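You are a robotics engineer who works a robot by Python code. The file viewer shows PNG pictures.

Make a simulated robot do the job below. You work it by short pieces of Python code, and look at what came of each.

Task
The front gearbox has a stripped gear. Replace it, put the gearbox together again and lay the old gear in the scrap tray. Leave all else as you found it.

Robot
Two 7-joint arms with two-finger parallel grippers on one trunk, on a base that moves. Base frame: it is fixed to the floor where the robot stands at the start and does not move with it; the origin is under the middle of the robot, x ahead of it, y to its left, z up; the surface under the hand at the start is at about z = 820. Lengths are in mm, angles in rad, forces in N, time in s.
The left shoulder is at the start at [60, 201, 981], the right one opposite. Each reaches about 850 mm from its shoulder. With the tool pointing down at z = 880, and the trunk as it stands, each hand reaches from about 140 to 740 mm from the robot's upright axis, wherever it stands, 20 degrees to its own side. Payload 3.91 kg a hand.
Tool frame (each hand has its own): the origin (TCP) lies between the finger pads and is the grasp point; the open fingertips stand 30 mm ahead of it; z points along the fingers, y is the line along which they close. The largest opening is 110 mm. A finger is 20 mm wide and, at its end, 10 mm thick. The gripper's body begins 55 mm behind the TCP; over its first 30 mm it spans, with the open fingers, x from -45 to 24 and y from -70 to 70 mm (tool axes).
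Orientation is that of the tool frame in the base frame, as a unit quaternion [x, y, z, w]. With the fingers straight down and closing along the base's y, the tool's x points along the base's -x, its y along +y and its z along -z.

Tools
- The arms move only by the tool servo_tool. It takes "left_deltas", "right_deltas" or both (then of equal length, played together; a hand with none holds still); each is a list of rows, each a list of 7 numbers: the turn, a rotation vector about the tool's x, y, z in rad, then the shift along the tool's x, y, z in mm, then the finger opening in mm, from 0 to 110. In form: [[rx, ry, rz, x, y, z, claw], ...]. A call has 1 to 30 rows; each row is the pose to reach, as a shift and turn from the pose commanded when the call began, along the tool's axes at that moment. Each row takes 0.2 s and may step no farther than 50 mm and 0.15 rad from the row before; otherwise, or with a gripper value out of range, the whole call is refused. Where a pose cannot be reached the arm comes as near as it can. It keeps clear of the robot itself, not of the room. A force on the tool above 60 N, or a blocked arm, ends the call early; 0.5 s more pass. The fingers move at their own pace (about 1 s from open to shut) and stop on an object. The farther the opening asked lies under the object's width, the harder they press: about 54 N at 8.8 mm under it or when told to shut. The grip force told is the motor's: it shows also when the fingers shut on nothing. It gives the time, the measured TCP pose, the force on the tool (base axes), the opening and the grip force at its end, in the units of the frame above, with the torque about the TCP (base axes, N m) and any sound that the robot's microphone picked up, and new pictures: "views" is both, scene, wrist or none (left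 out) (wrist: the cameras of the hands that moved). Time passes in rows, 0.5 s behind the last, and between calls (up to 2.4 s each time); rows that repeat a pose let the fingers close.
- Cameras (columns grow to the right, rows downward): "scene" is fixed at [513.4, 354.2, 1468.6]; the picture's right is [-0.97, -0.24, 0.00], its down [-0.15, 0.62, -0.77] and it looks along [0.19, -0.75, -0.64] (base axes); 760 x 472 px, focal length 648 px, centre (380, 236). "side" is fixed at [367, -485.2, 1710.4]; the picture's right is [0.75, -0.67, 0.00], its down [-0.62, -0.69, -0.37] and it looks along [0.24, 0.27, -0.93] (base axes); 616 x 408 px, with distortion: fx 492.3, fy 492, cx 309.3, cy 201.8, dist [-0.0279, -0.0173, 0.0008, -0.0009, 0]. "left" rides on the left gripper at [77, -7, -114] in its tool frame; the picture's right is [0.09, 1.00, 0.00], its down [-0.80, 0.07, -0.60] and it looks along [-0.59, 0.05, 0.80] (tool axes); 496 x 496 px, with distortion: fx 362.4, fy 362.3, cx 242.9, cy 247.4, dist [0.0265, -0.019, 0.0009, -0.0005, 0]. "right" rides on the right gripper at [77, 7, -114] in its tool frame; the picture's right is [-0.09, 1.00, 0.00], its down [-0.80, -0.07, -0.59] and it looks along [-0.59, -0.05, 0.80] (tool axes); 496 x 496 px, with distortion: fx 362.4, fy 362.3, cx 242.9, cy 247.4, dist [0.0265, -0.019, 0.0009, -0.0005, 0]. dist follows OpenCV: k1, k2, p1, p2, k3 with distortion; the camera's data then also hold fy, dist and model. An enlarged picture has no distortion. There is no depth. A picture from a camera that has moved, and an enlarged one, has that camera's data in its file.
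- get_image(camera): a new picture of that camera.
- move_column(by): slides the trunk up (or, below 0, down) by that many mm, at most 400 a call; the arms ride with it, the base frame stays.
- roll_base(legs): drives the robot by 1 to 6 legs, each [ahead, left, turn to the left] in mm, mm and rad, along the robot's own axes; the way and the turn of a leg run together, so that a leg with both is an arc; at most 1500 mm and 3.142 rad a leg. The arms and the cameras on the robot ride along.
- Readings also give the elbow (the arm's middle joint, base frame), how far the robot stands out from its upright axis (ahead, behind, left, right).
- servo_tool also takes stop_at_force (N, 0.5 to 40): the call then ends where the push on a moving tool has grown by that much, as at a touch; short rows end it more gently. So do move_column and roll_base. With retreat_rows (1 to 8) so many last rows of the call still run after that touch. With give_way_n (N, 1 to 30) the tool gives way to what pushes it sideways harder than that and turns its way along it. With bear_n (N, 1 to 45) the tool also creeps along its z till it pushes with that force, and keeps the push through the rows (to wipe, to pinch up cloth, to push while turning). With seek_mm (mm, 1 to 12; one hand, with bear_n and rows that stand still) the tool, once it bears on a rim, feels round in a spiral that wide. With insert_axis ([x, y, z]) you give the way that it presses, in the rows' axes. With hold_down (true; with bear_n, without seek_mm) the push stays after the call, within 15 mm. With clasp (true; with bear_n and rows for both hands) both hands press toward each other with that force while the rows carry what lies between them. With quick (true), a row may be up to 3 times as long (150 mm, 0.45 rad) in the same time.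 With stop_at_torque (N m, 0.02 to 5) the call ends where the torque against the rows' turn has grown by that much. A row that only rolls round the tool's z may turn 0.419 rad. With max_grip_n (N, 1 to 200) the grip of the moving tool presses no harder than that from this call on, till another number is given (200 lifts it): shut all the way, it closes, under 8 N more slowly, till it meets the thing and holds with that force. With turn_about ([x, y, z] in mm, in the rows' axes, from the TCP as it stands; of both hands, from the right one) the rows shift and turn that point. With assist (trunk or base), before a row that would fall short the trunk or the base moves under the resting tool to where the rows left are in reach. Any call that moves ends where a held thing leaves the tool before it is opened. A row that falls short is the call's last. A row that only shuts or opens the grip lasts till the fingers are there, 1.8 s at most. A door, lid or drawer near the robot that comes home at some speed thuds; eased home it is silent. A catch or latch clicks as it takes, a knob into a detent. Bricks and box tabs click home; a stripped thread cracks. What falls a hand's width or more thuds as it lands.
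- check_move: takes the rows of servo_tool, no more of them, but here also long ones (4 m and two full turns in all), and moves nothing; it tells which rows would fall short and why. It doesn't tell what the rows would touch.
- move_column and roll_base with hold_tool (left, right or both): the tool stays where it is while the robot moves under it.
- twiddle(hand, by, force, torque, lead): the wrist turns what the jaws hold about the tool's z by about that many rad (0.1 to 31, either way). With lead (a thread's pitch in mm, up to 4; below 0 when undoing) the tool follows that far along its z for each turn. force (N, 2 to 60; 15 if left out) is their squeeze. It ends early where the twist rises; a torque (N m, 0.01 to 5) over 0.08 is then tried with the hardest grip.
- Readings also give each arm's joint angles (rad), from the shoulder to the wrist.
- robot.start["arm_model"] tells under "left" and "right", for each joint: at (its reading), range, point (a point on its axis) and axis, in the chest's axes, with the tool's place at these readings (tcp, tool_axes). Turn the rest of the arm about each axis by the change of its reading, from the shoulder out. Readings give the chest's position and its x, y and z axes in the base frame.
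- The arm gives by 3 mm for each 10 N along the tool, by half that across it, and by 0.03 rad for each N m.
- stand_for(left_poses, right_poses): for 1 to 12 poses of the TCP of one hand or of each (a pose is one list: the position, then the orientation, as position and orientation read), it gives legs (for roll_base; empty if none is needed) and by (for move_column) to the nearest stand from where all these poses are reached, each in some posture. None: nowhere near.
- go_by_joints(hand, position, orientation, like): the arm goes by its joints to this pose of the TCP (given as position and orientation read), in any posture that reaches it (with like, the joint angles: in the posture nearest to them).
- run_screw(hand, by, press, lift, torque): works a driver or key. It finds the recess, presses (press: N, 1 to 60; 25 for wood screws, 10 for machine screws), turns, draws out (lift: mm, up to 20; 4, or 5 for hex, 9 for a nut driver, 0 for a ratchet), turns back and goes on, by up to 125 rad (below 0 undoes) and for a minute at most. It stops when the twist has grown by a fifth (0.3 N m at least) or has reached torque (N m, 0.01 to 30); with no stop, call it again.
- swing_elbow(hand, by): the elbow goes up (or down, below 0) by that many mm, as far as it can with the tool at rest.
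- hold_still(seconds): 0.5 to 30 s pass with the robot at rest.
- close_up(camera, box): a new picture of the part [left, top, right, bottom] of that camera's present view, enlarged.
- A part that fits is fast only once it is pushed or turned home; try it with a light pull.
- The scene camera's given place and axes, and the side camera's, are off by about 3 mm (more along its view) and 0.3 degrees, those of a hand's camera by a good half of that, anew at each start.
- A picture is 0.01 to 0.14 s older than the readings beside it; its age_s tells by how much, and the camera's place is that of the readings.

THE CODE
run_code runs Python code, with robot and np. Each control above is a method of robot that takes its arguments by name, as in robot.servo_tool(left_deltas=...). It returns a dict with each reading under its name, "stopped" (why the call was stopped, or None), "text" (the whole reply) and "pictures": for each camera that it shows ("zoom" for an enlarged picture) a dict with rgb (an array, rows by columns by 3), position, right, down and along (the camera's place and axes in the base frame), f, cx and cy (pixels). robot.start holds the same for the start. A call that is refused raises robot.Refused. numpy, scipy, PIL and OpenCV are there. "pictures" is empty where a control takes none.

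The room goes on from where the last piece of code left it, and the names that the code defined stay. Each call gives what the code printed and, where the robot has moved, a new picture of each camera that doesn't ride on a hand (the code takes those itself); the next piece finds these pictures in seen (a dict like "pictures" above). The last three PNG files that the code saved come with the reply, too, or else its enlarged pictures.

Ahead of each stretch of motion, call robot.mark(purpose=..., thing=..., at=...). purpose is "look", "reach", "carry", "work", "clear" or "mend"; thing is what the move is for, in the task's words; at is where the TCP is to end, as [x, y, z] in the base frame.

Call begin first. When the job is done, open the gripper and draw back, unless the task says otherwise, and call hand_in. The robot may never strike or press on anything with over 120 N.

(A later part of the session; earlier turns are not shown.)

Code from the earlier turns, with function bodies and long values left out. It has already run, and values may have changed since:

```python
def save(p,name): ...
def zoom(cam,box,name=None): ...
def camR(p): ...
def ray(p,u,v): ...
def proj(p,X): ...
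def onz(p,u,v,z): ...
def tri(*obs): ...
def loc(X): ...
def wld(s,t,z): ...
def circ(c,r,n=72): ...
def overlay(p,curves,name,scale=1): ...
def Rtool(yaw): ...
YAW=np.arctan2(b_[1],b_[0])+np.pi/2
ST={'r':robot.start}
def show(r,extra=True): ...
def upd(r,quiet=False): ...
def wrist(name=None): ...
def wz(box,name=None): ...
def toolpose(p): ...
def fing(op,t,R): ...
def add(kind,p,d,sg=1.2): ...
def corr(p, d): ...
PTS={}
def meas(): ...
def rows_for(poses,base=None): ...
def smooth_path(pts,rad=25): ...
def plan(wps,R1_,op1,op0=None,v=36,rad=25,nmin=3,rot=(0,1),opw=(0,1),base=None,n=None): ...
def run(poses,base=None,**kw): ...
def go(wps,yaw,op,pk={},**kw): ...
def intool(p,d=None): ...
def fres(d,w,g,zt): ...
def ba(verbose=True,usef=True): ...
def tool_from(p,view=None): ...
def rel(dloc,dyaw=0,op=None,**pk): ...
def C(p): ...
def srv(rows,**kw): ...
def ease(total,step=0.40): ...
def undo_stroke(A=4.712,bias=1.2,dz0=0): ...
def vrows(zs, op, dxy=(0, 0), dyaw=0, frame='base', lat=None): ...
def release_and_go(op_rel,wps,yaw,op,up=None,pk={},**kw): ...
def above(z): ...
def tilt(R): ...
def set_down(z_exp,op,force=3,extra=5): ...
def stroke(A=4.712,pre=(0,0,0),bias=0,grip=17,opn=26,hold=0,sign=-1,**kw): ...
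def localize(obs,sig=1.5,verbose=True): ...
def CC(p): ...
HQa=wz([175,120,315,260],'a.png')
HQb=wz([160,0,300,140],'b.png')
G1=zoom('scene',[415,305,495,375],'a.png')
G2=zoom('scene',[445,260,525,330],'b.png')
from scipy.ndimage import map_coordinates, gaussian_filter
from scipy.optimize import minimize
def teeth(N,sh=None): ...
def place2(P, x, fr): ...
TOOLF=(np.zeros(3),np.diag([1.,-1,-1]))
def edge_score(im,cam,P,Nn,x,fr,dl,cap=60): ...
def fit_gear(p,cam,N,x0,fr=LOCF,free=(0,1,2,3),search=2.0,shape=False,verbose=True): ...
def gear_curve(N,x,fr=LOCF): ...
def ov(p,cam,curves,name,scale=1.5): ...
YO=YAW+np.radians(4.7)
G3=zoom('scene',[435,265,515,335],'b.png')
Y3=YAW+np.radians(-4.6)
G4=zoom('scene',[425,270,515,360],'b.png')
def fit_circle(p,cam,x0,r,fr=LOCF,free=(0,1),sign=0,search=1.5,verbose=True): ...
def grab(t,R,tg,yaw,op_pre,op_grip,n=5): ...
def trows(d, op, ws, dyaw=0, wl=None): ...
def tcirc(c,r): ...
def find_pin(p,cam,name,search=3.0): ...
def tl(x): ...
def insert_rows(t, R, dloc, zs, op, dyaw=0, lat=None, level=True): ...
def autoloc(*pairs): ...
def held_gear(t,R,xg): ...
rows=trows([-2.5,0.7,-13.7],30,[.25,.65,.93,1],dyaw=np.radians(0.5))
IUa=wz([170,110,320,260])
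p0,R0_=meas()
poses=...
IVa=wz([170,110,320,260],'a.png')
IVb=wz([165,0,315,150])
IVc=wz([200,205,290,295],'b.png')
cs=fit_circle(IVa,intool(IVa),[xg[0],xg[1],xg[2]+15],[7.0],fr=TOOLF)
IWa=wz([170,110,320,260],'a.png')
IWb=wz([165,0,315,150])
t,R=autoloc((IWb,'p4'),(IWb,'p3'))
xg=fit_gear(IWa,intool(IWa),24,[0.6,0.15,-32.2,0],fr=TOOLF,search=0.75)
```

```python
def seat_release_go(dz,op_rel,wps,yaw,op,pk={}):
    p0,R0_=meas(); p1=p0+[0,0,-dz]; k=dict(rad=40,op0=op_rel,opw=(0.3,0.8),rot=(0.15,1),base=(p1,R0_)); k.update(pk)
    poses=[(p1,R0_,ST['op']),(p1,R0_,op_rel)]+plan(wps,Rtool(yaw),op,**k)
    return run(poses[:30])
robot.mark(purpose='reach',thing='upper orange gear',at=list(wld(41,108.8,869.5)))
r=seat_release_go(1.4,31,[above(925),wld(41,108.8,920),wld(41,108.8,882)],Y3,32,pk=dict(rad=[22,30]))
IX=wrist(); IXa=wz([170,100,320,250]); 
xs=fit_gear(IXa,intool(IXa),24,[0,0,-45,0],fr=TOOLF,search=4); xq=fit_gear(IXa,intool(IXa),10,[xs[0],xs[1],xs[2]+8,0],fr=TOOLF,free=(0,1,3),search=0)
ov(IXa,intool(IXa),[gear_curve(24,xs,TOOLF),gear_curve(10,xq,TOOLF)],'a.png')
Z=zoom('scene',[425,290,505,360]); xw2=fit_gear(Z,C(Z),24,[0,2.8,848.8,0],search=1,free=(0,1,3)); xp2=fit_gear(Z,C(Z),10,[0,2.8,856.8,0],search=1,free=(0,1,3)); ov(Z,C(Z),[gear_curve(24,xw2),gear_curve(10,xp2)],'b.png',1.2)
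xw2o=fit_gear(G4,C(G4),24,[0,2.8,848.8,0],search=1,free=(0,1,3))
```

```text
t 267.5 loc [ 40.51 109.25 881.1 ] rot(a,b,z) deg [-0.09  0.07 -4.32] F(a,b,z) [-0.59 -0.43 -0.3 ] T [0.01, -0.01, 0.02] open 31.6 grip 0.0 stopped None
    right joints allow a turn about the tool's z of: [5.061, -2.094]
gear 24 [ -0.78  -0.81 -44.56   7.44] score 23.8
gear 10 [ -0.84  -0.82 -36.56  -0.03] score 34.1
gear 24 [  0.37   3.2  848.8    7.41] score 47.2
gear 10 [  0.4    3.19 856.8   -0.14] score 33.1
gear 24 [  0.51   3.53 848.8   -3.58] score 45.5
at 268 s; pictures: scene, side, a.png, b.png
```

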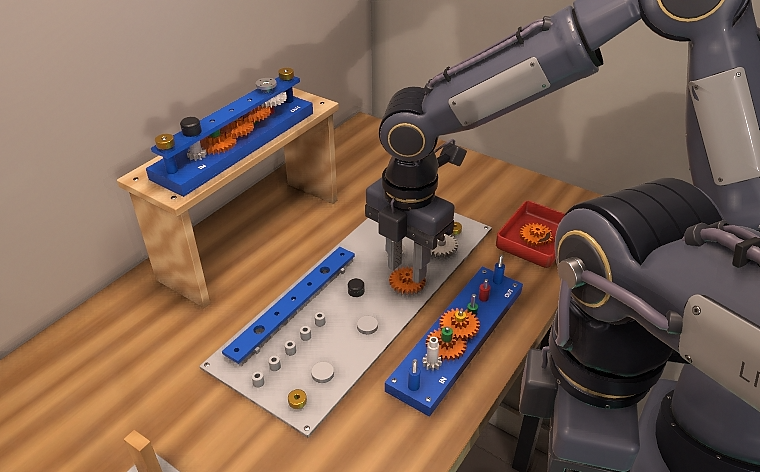

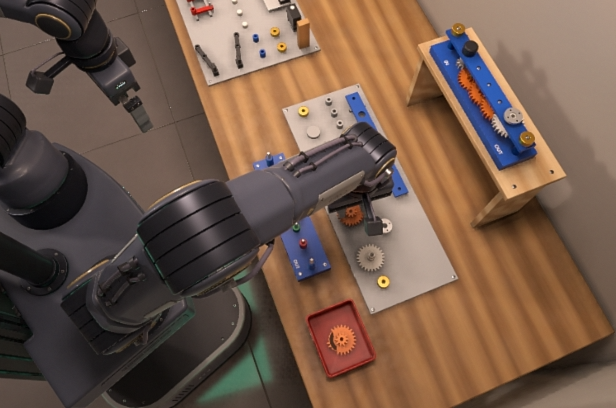

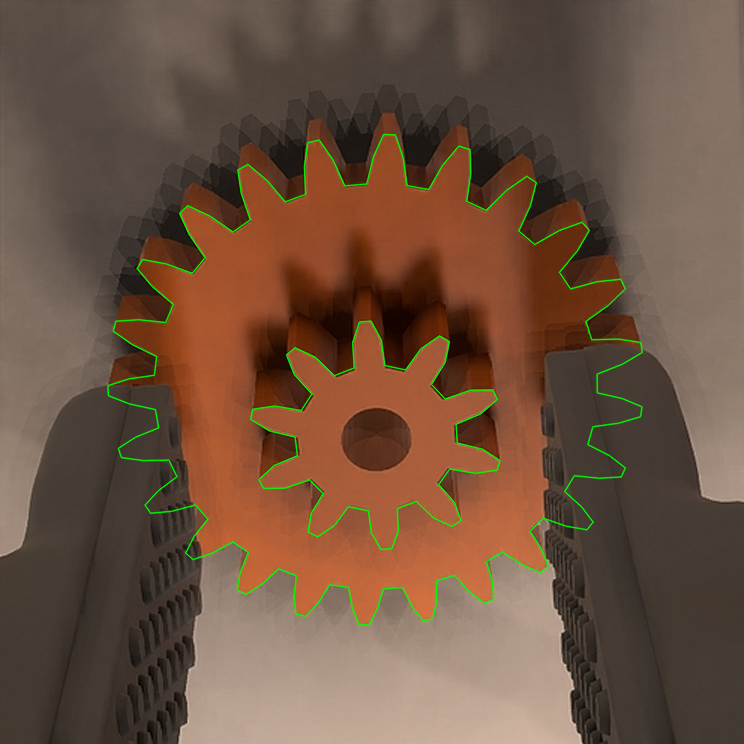

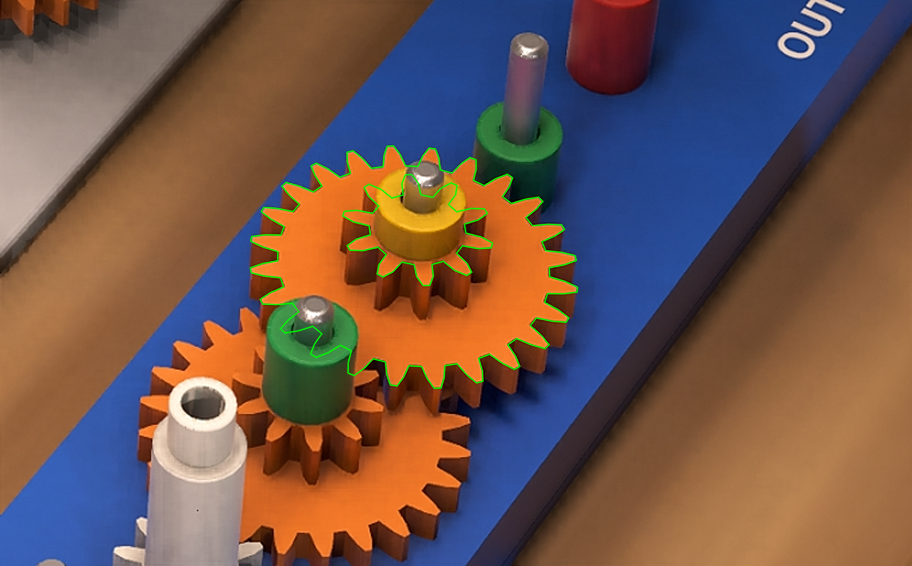

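```python
rows=trows([-0.6,-0.8,-12.1],31.6,[.25,.65,.93,1]); rows.append(rows[-1][:6]+[16])
r=srv(rows)
IY=wrist(); IYa=wz([170,110,320,260]); 
xg=fit_gear(IYa,intool(IYa),24,[0,0,-32.5,0],fr=TOOLF,search=2)
if 20<r['right_opening']<23.5 and abs(xg[2]+32.5)<1.5:
    robot.mark(purpose='carry',thing='upper orange gear',at=list(wld(34.4-xg[0],2.7,888.3)))
    r=go([above(932),wld(34.2-xg[0],2.7,932),wld(34.2-xg[0],2.7,915)],YAW,16,pk=dict(rad=[30,15],v=30))
    IZ=wrist('c.png'); IZa=wz([170,110,320,260],'a.png'); IZb=wz([165,0,315,150],'b.png'); IZc=wz([200,205,290,295])
    t,R=autoloc((IZb,'p4'),(IZc,'p2'))
    xg=fit_gear(IZa,intool(IZa),24,xg,fr=TOOLF,search=0.75); c,ph=held_gear(t,R,xg)
```

```text
t 269.2 loc [ 41.9  109.55 868.9 ] rot(a,b,z) deg [-0.09  0.07 -4.32] F(a,b,z) [-0.07  0.19 -0.2 ] T [-0.03, 0.01, -0.01] open 21.9 grip 32.1 stopped None
    right joints allow a turn about the tool's z of: [5.061, -2.094]
gear 24 [ -1.21   0.11 -32.38   7.44] score 16.3
t 271.4 loc [ 33.17   0.34 915.1 ] rot(a,b,z) deg [ 0.22  0.12 -0.09] F(a,b,z) [ 0.39 -0.18  0.1 ] T [0.0, -0.01, 0.01] open 21.9 grip 32.6 stopped None
    right joints allow a turn about the tool's z of: [5.061, -2.094]
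TCP [ 34.03   0.62 914.59] tilt [ 0.31  0.07 -0.  ] res [ 1.6 -0.3 -0.9  0. ] d [ 0.47 -0.33 -0.06]
gear 24 [ -1.19   0.11 -32.38   7.39] score 15.4
held gear at [ 32.8    0.91 882.21] phase 7.38
at 271 s; pictures: scene, side, c.png, a.png, b.png
```

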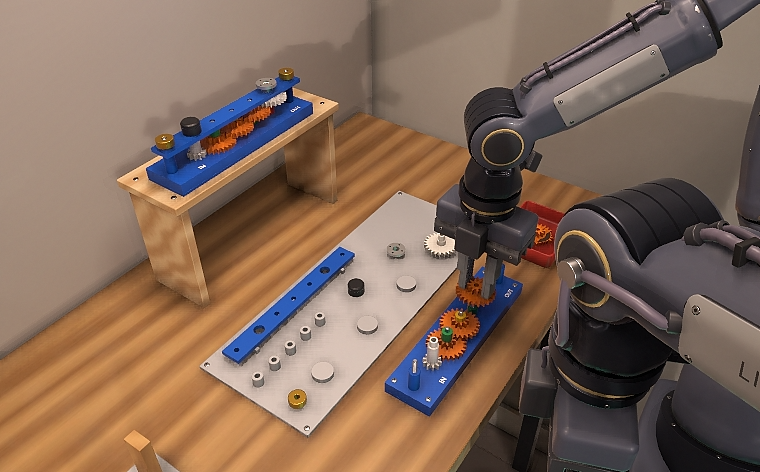

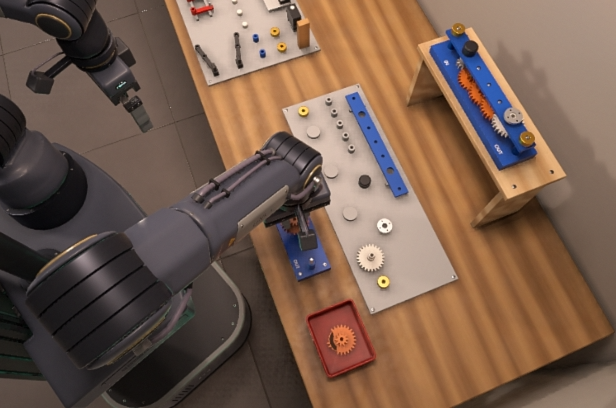

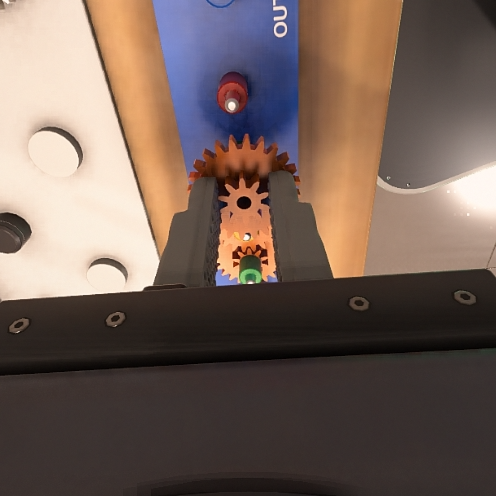

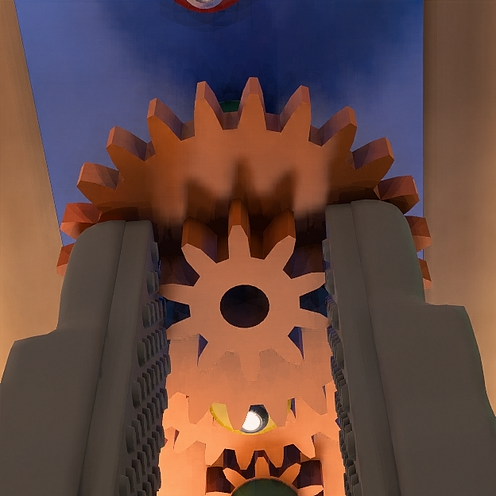

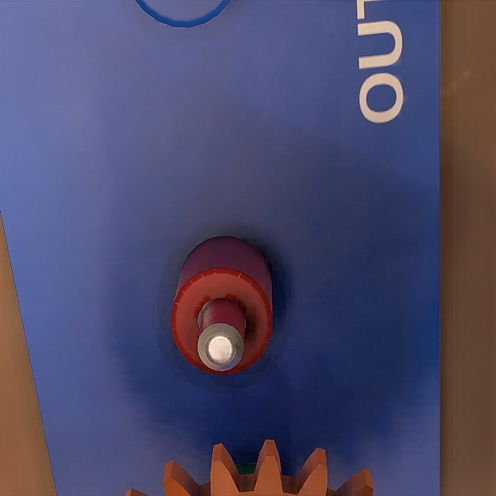

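```python
r=srv(insert_rows(t,R,(1.35,1.6),[-1.5,-3,-4.5,-6,-7.5,-9.5,-12.5,-16,-19,-22,-24.5,-26.5,-27.8],16,lat=[.6,1],level=False),stop_at_force=14)
JA=wrist(); JAa=wz([170,110,320,260],'a.png'); JAb=wz([165,0,315,150]); JAc=wz([200,195,300,295],'b.png'); Z=zoom('scene',[435,265,515,335],'c.png')
t,R=autoloc((JAb,'p4'),(JAc,'p2'))
xg=fit_gear(JAa,intool(JAa),24,xg,fr=TOOLF,search=0.75); c,ph=held_gear(t,R,xg)
```

```text
t 274.3 loc [ 35.36   2.76 888.4 ] rot(a,b,z) deg [ 0.13  0.19 -0.09] F(a,b,z) [-0.35 -2.8   5.4 ] T [0.04, 0.14, -0.01] open 21.9 grip 33.1 stopped None
    right joints allow a turn about the tool's z of: [5.061, -2.094]
TCP [ 35.87   3.31 888.8 ] tilt [ 0.05  0.04 -0.07] res [ 0.4  0.4  0.1 -0.4] d [ 0.74 -0.11  0.25]
gear 24 [ -1.35   0.13 -32.62   7.43] score 25.5
held gear at [ 34.5    3.47 856.18] phase 7.36
at 274 s; pictures: scene, side, a.png, b.png, c.png
```

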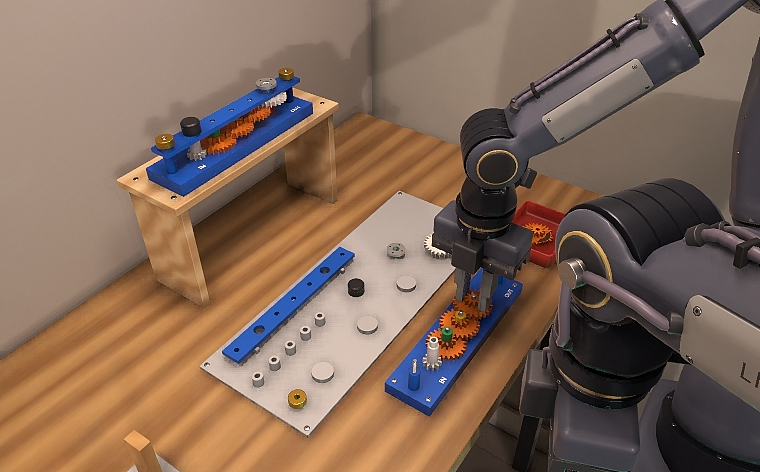

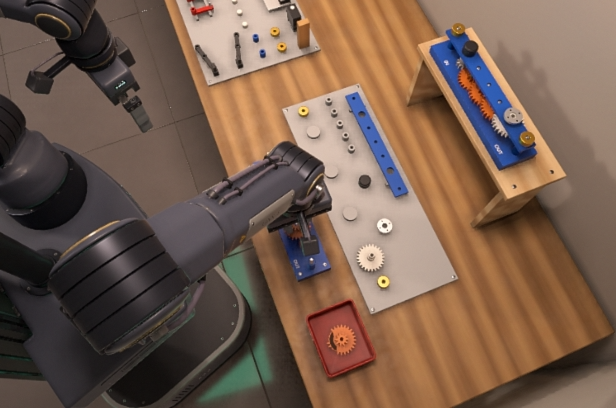

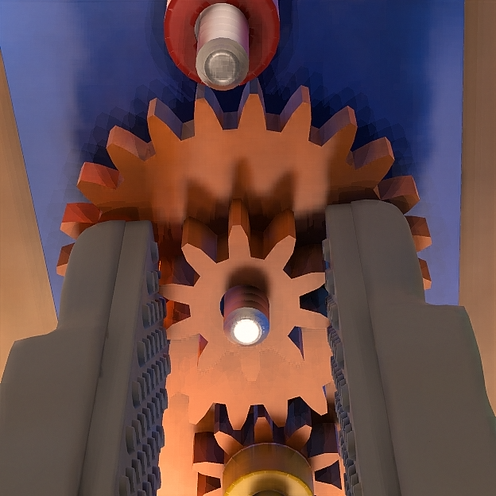

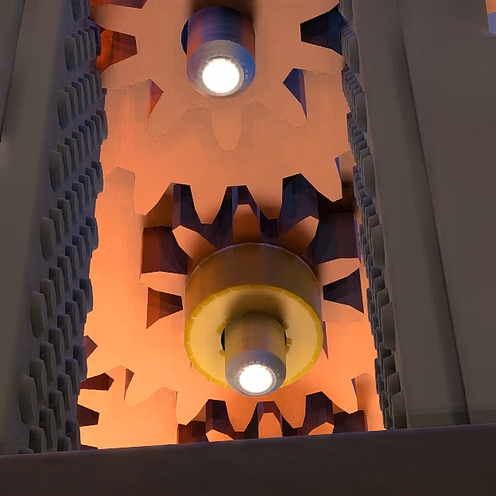

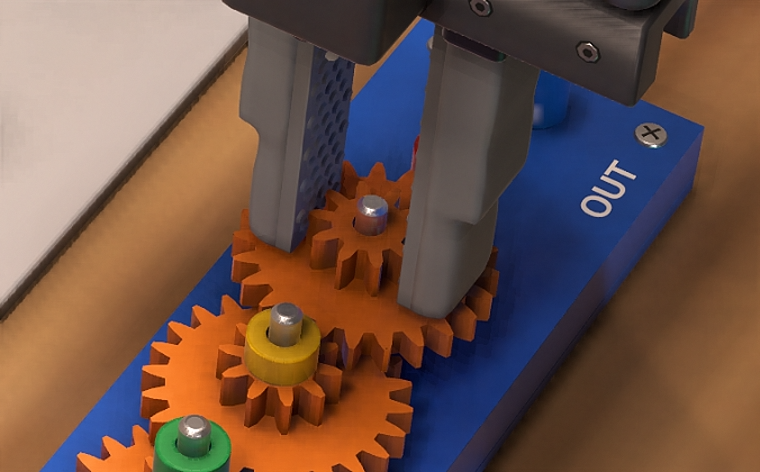

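```python
robot.mark(purpose='reach',thing='white output gear',at=list(wld(133.6,108.8,859.5)))
r=seat_release_go(-1.3,31,[above(930),wld(133.6,108.8,925),wld(133.6,108.8,876)],YO,62,pk=dict(rad=[20,35],opw=(0.25,0.6)))
JB=wrist(); JBa=wz([170,100,320,250]); 
xs=fit_gear(JBa,intool(JBa),24,[0,0,-39,0],fr=TOOLF,search=4)
ov(JBa,intool(JBa),[gear_curve(24,xs,TOOLF)],'a.png')
Z=zoom('scene',[435,265,515,335]); xw3=fit_gear(Z,C(Z),24,[34.4,2.8,855.8,0],search=1,free=(0,1,3)); xp3=fit_gear(Z,C(Z),10,[34.4,2.8,863.8,0],search=1,free=(0,1,3)); ov(Z,C(Z),[gear_curve(24,xw3),gear_curve(10,xp3)],'b.png',1.2)
xw3o=fit_gear(G3,C(G3),24,[34.4,2.8,855.8,0],search=1,free=(0,1,3))
```

```text
t 277.4 loc [133.96 110.76 875.5 ] rot(a,b,z) deg [-0.25  0.04  4.33] F(a,b,z) [-0.18 -0.39 -0.5 ] T [-0.02, -0.01, 0.04] open 61.9 grip 0.0 stopped None
    right joints allow a turn about the tool's z of: [5.585, -1.745]
gear 24 [ -0.66  -2.55 -37.76   7.41] score 47.4
gear 24 [ 35.48   3.45 855.8    7.26] score 49.0
gear 10 [ 35.49   3.47 863.8   -0.29] score 35.9
gear 24 [ 35.21   2.85 855.8    2.86] score 49.2
at 277 s; pictures: scene, side, a.png, b.png
```

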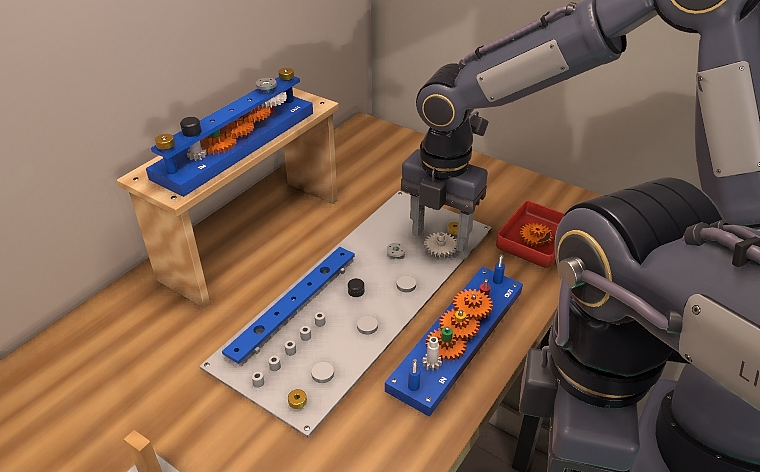

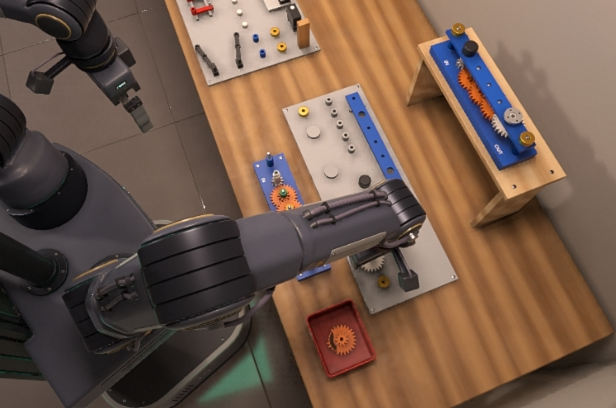

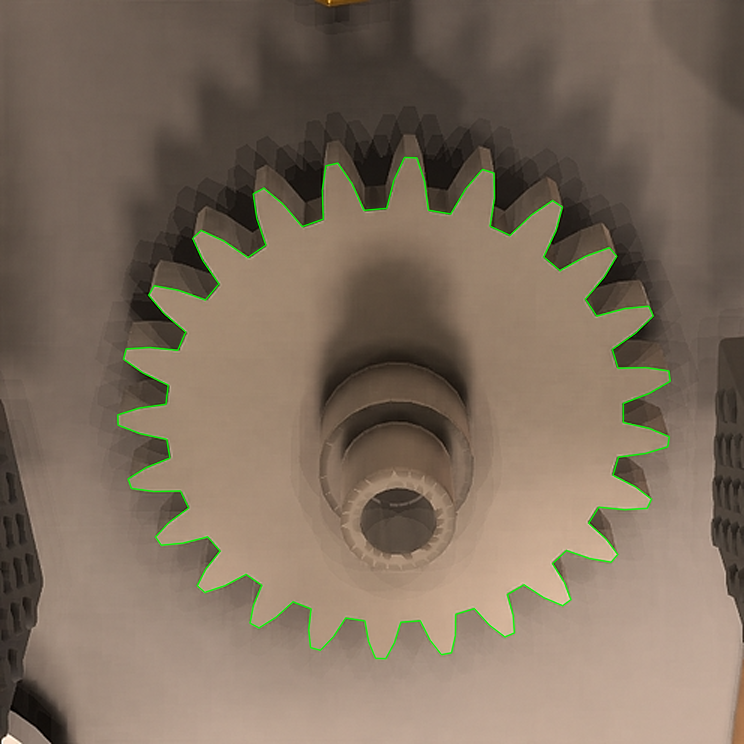

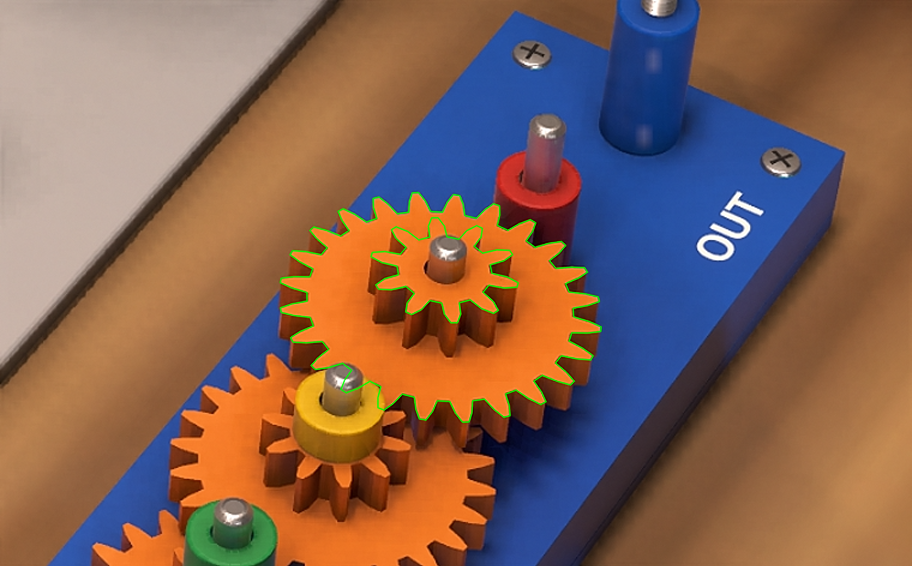

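```python
rows=trows([-0.5,-2.2,-15.2],61.9,[.25,.65,.93,1]); rows.append(rows[-1][:6]+[45])
r=srv(rows)
JC=wrist(); JCa=wz([170,120,320,270]); 
xg=fit_gear(JCa,intool(JCa),24,[0,0,-22.5,0],fr=TOOLF,search=2)
if 49<r['right_opening']<52 and abs(xg[2]+22.5)<2:
    robot.mark(purpose='carry',thing='white output gear',at=list(wld(68.8-xg[0],2.7,885)))
    r=go([above(925),wld(68.7-xg[0],2.7,927),wld(68.7-xg[0],2.7,905)],YAW+np.radians(0.1),45,pk=dict(rad=[30,15],v=30))
    JD=wrist('c.png'); JDa=wz([170,120,320,270],'a.png'); JDb=wz([165,15,315,165],'b.png'); JDc=wz([200,205,290,295])
    t,R=autoloc((JDb,'sOUT'),(JDc,'p3'))
    xg=fit_gear(JDa,intool(JDa),24,xg,fr=TOOLF,search=0.75); c,ph=held_gear(t,R,xg)
    print(proj(CC(JDb),PTS['scrC']),proj(CC(JDb),PTS['scrD']))
```

```text
t 279.2 loc [132.69 108.16 859.9 ] rot(a,b,z) deg [-0.29 -0.22  4.74] F(a,b,z) [-0.24 -0.51  1.3 ] T [-0.01, -0.02, -0.02] open 50.1 grip 28.0 stopped None
    right joints allow a turn about the tool's z of: [5.585, -1.745]
gear 24 [  0.65   0.12 -23.41   7.03] score 41.3
t 281.8 loc [ 66.84   3.06 906.3 ] rot(a,b,z) deg [0.26 0.38 0.07] F(a,b,z) [-0.48  0.14 -0.3 ] T [-0.01, 0.01, 0.01] open 50.1 grip 27.6 stopped None
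    right joints allow a turn about the tool's z of: [4.189, -1.92]
TCP [ 68.04   2.66 905.48] tilt [0.22 0.22 0.13] res [-1.   0.2  0.8 -0.6] d [-0.04 -0.67  0.05]
gear 24 [  0.61   0.12 -23.48   7.03] score 42.2
held gear at [ 68.55   2.87 882.01] phase 7.17
[407.54 129.17] [ 58.59 162.33]
at 282 s; pictures: scene, side, c.png, a.png, b.png
```

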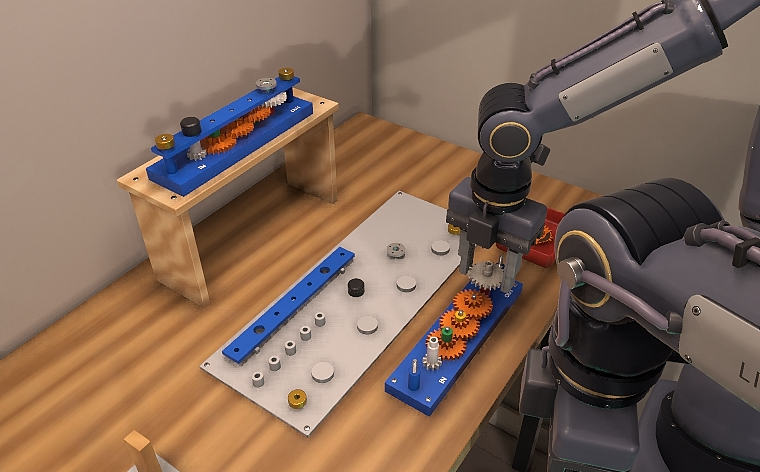

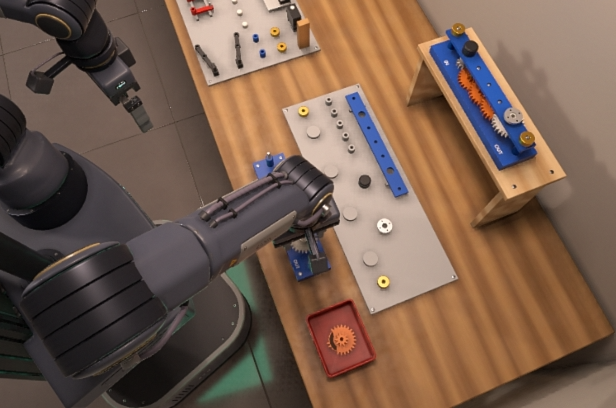

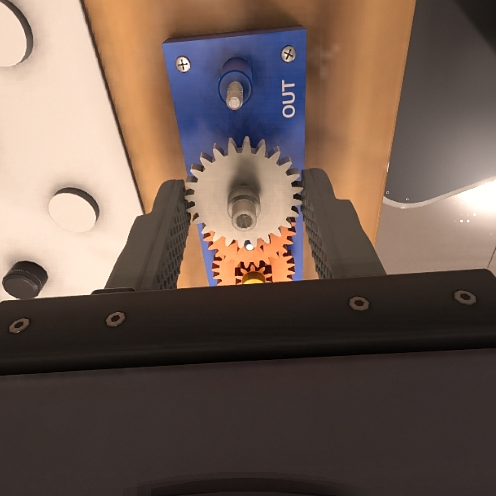

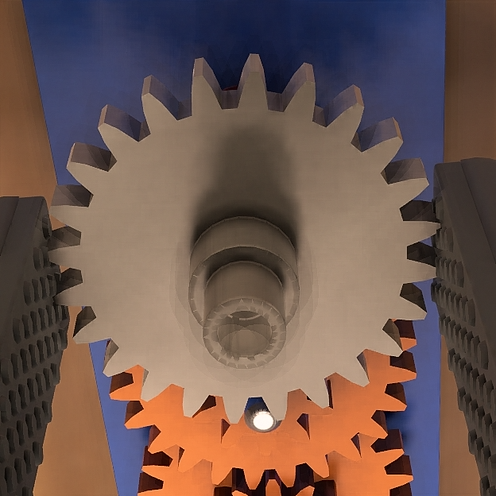

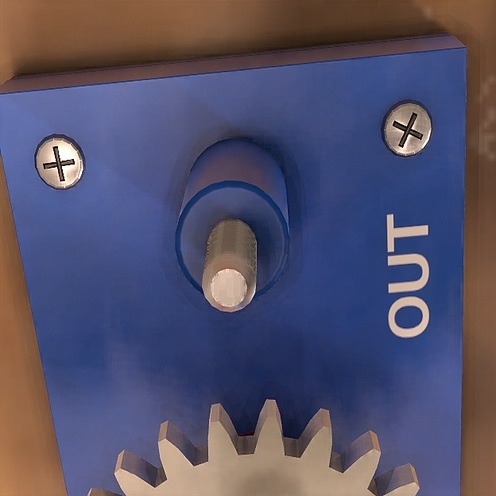

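```python
r=srv(insert_rows(t,R,(0.2,-0.05),[-2,-4,-5.5,-7,-9,-11.5,-14,-16.5,-18.5,-20.2],45,lat=[.6,1],level=False,dyaw=np.radians(0.3)),stop_at_force=14)
JE=wrist(); JEa=wz([170,120,320,270],'a.png'); JEb=wz([165,0,315,150]); JEc=wz([200,205,290,295],'b.png'); Z=zoom('scene',[445,260,525,330],'c.png')
t,R=autoloc((JEb,'sOUT'),(JEc,'p3'))
xg=fit_gear(JEa,intool(JEa),24,xg,fr=TOOLF,search=0.75); c,ph=held_gear(t,R,xg)
```

```text
t 284.1 loc [ 67.22   2.88 886.9 ] rot(a,b,z) deg [0.2  0.28 0.07] F(a,b,z) [-1.86 -1.01  5.  ] T [0.08, 0.05, 0.01] open 50.1 grip 27.6 stopped None
    right joints allow a turn about the tool's z of: [5.236, -1.92]
weak sOUT 0.8149083206072335
TCP [ 68.34   2.91 885.99] tilt [0.04 0.25 0.27] res [ 0.2 -0.5] d [ 0.44 -0.85  0.05]
gear 24 [  0.67   0.1  -23.37   7.06] score 49.0
held gear at [ 68.91   3.03 862.62] phase 7.32
at 284 s; pictures: scene, side, a.png, b.png, c.png
```

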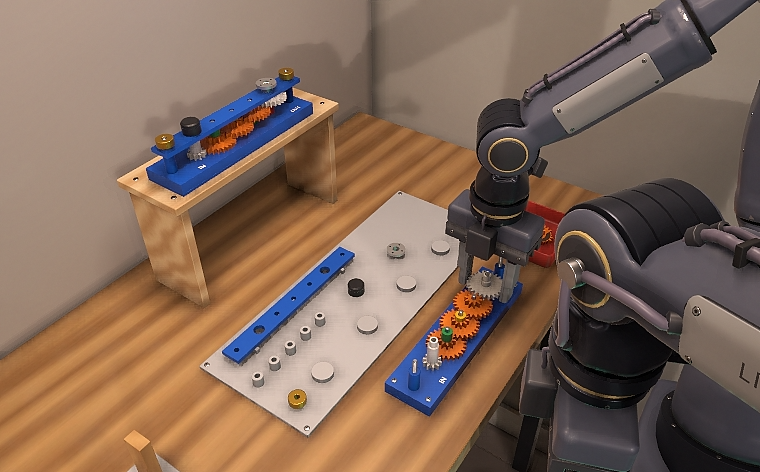

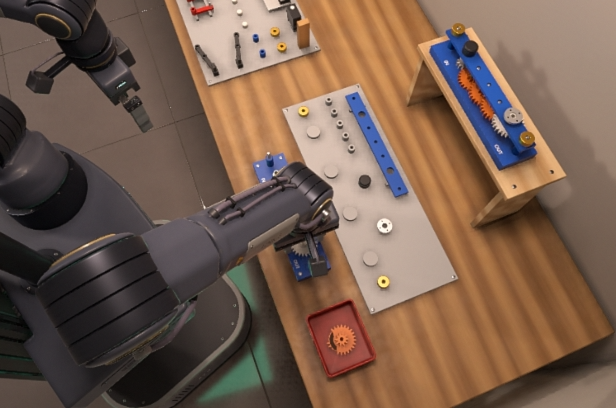

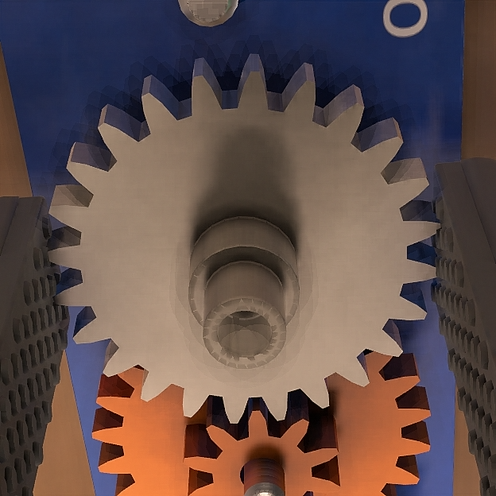

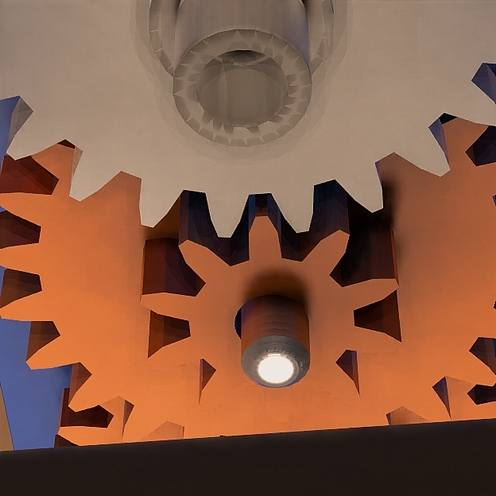

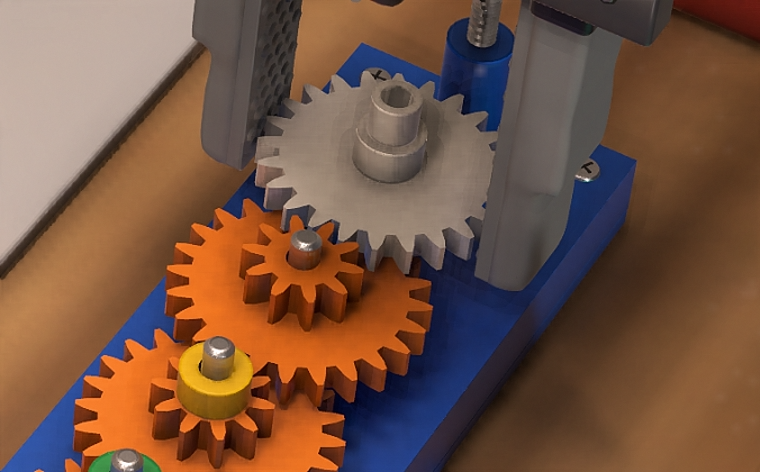

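```python
robot.mark(purpose='reach',thing='gearbox top plate',at=list(wld(-79,215.6,859.2)))
r=seat_release_go(-1.2,60,[above(945),wld(-79,215,925),wld(-79,215,874)],YAW,38,pk=dict(rad=[25,35],opw=(0.3,0.7)))
JF=wrist('c.png'); JFa=wz([175,120,315,260],'a.png'); JFb=wz([160,0,300,140]); JFc=wz([200,205,290,295])
t,R=tool_from(JF); print(loc(t),tilt(R))
K1=zoom('scene',[385,245,535,405],'b.png'); K2=zoom('scene',[415,305,495,375]); K3=zoom('scene',[445,260,525,330])
```

```text
t 288.5 loc [-79.57 212.21 872.  ] rot(a,b,z) deg [ 0.28 -0.2   0.07] F(a,b,z) [ 0.55 -0.33  0.  ] T [-0.03, 0.02, -0.01] open 37.9 grip 0.1 stopped None
    right joints allow a turn about the tool's z of: [4.712, -2.094]
[-78.84 214.43 873.27] [ 0.32 -0.28  0.22]
at 289 s; pictures: scene, side, c.png, a.png, b.png
```

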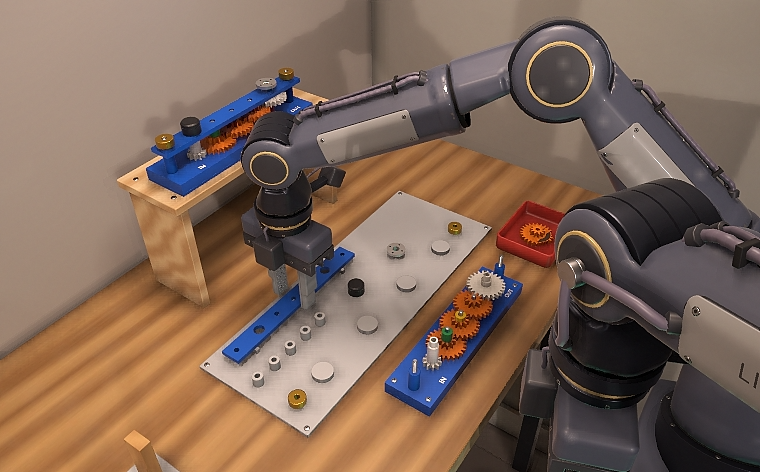

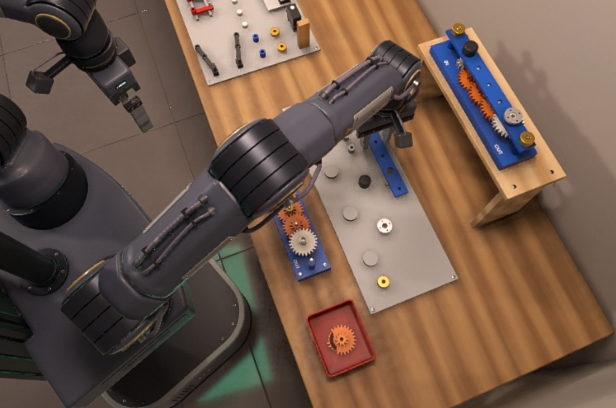

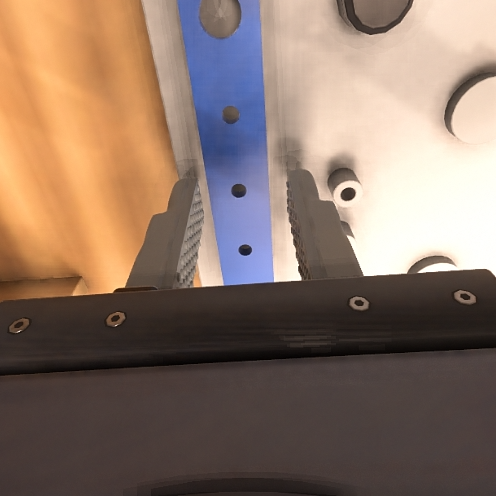

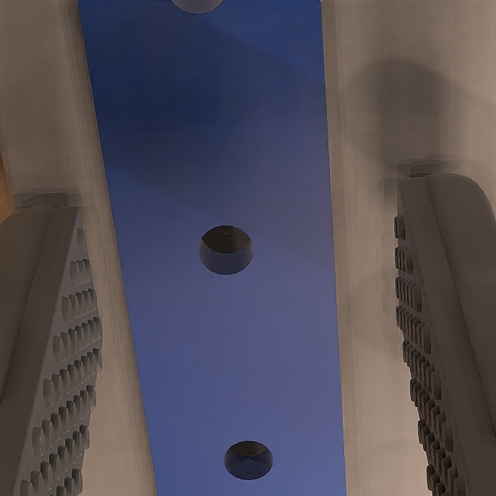

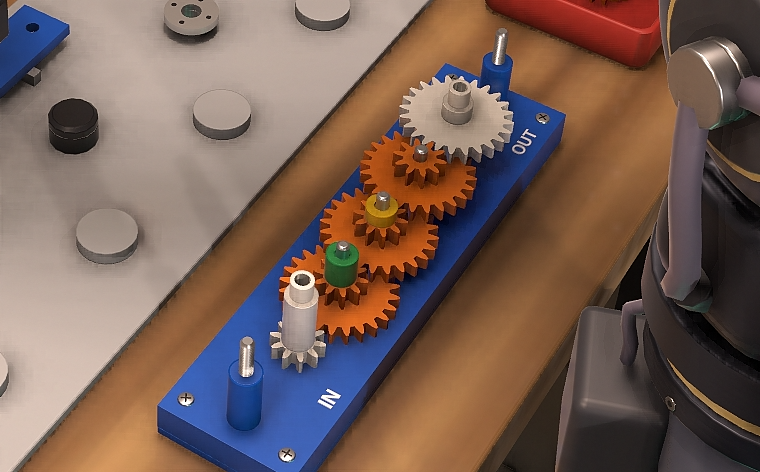

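```python
def bridge_model():
    P=[];N=[];cur=[]
    for s_,r_ in ((-34.4,3.5),(0,3.5),(34.4,3.5),(68.8,8),(-68.8,8),(110.2,3.5),(-110.2,3.5)):
        th=np.linspace(0,2*np.pi,48,endpoint=False); n=np.c_[np.cos(th),np.sin(th)]; P.append(n*r_+[s_,0]); N.append(n); cur.append(np.vstack([P[-1],P[-1][:1]]))
    xs_=np.arange(-120,121,2.)
    for sg in (1,-1): P.append(np.c_[xs_,sg*14+0*xs_]); N.append(np.c_[0*xs_,sg+0*xs_]); cur.append(P[-1])
    return np.vstack(P),np.vstack(N),cur
BP,BN,BC=bridge_model()
def fit_bridge(pics,x0,fr=TOOLF,free=(0,1,2,3),search=3,camf=None,smax=200,smin=-200):
    camf=camf or intool; x=np.array(x0,float); free=list(free); m=(BP[:,0]<smax)&(BP[:,0]>smin); P,N=BP[m],BN[m]
    def sc(ims,y,dl):
        tot=0
        for p,im in zip(pics,ims):
            uv=proj(camf(p) if 'cam' not in p else p['cam'],np.vstack([place2(P-N*dl,y,fr),place2(P+N*dl,y,fr)])); n=len(P); H,W=im.shape[:2]
            ok=((uv[:n,0]>3)&(uv[:n,0]<W-3)&(uv[:n,1]>3)&(uv[:n,1]<H-3))
            v=np.stack([map_coordinates(im[...,k],[uv[:,1],uv[:,0]],order=1,mode='nearest') for k in range(3)],1)
            tot+=np.sum(ok*np.tanh(np.abs(v[:n]-v[n:]).sum(1)/80))
        return tot
    for p in pics: p['cam']=camf(p)
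    rg=[np.asarray(p['rgb']).astype(float) for p in pics]; ims=[gaussian_filter(r_,(2,2,0)) for r_ in rg]
    g=np.arange(-search,search+.01,0.75)
    x=max((x+np.r_[dx,dy,np.zeros(len(x)-2)] for dx in g for dy in g),key=lambda y:sc(ims,y,0.7)); stp=np.array([.3,.3,.6,.2,.005,.005])
    for sg,dl in ((2,0.5),(1,0.2)):
        ims=[gaussian_filter(r_,(sg,sg,0)) for r_ in rg]
        def f(v): y=x.copy(); y[free]=v; return -sc(ims,y,dl)
        v0=x[free]; s=minimize(f,v0,method='Nelder-Mead',options=dict(initial_simplex=np.vstack([v0,v0+np.diag(stp[free])]),xatol=.002,fatol=1e-3)); x[free]=s.x
    print('bridge',x[:4],'slope',np.degrees(x[4:]),'score',round(-s.fun,1)); return x
xb=fit_bridge([JFa,JFb,JFc],[0,1.5,-36,0,0,0],smin=-45,smax=80)
ov(JFb,intool(JFb),[place2(c_,xb,TOOLF) for c_ in BC[:4]+BC[7:]],'b.png'); ov(JFa,intool(JFa),[place2(c_,xb,TOOLF) for c_ in BC[:4]+BC[7:]],'a.png')
xb0=fit_bridge([HQa,HQb],[1.8,0,-20.6,0,0,0],smin=-45,smax=80,search=0.75,free=(0,1,2,3,4))
for Z_,nm,s_ in ((K2,'in',-68.8),(K3,'out',68.8),(G1,'in0',-68.8),(G2,'out0',68.8)): print(nm); fit_circle(Z_,C(Z_),[s_,2.8,882],[5.0,3.4],search=2)
```

```text
bridge [ -0.27   2.43 -34.06   0.03] slope [0. 0.] score 271.9
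bridge [  1.68   0.11 -20.69   0.04] slope [0.44 0.  ] score 169.5
in
circle [5.0, 3.4] [-69.78   2.17 882.  ] score 52.0
out
circle [5.0, 3.4] [ 67.88   2.39 882.  ] score 31.0
in0
circle [5.0, 3.4] [-69.78   2.17 882.  ] score 51.9
out0
circle [5.0, 3.4] [ 67.47   2.4  882.  ] score 30.0
at 289 s; pictures: b.png, a.png
```

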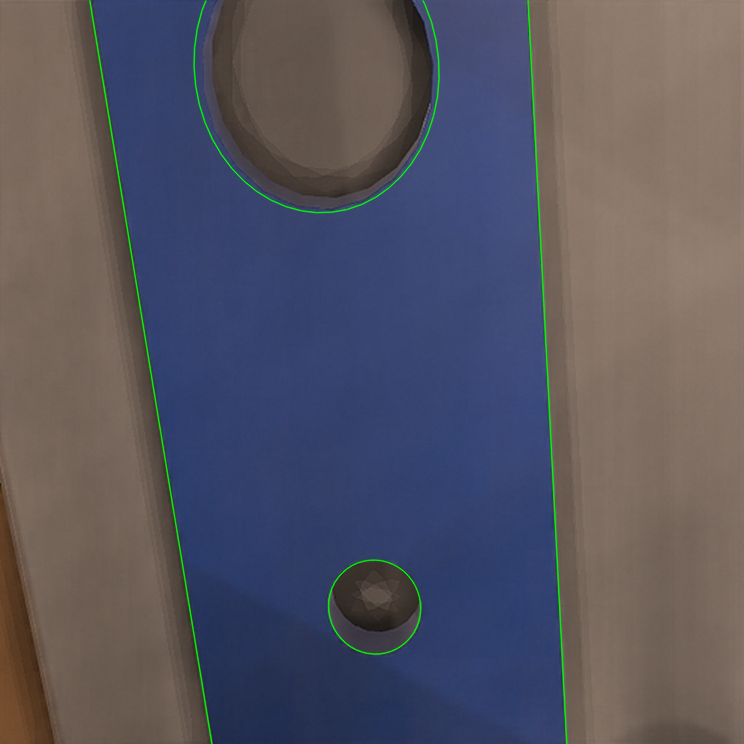

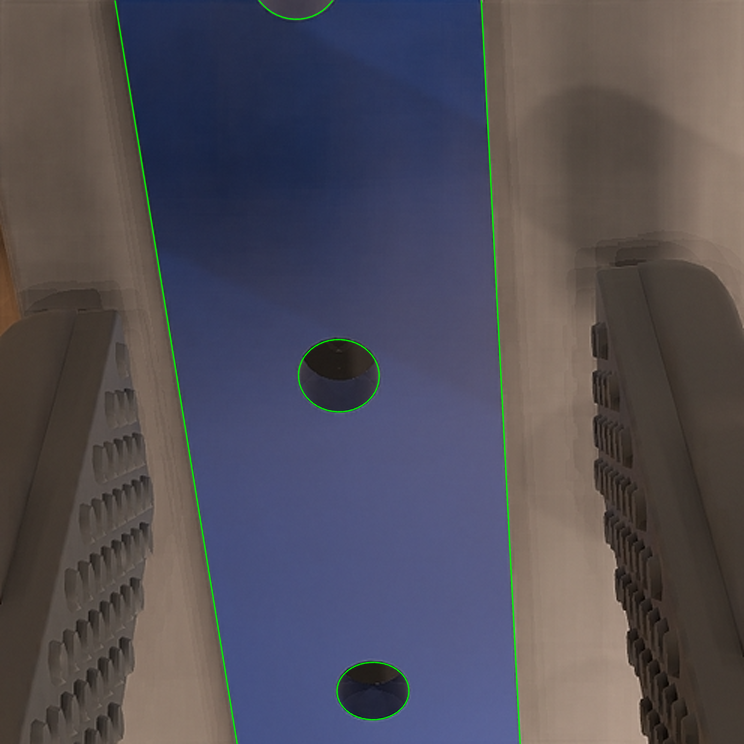

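```python
for i in (3,4):
    s_=68.8 if i==3 else -68.8; sl=slice(48*i,48*i+48); BP[sl]=BN[sl]*7.5+[s_,0]; BC[i]=np.vstack([BP[sl],BP[sl][:1]])
rows=trows([-0.2,1.9,-12.9],38,[.25,.65,.93,1]); rows.append(rows[-1][:6]+[15])
r=srv(rows)
JG=wrist(); JGa=wz([175,120,315,260]); JGb=wz([160,0,300,140]); JGc=wz([200,205,290,295])
xb=fit_bridge([JGa,JGb,JGc],[0,0.1,-21.2,0,0,0],smin=-45,smax=80,search=2.25,free=(0,1,2,3,4))
if 26<r['right_opening']<28.5 and abs(xb[2]+21.2)<2.5:
    robot.mark(purpose='carry',thing='gearbox top plate',at=list(wld(-xb[0],2.7,893)))
    r=go([above(935),wld(-xb[0],2.7,938),wld(-xb[0],2.7,917.5)],YAW,15,pk=dict(rad=[35,15],v=32))
    JH=wrist('c.png'); JHa=wz([175,120,315,260],'a.png'); JHb=wz([160,0,300,140],'b.png'); JHc=wz([200,205,290,295])
    t,R=tool_from(JH); print(loc(t),tilt(R))
    xb=fit_bridge([JHa,JHb,JHc],xb,smin=-45,smax=80,search=0.75,free=(0,1,2,3,4))
```

```text
t 290.2 loc [-78.3  214.82 858.8 ] rot(a,b,z) deg [ 0.22 -0.29  0.07] F(a,b,z) [ 0.44 -0.05 -0.3 ] T [0.0, 0.01, -0.01] open 27.1 grip 54.2 stopped None
    right joints allow a turn about the tool's z of: [4.712, -2.094]
bridge [ -1.94   0.06 -21.11   0.04] slope [-0.21  0.  ] score 269.7
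t 293.6 loc [  3.21   6.57 917.3 ] rot(a,b,z) deg [ 0.04  0.25 -0.03] F(a,b,z) [-0.24  0.66  0.9 ] T [0.0, 0.03, 0.0] open 27.1 grip 53.9 stopped None
    right joints allow a turn about the tool's z of: [4.887, -2.094]
[  2.93   5.17 917.89] [-0.07  0.15  0.14]
bridge [ -1.95   0.09 -21.13  -0.02] slope [-0.03  0.  ] score 291.4
at 294 s; pictures: scene, side, c.png, a.png, b.png
```

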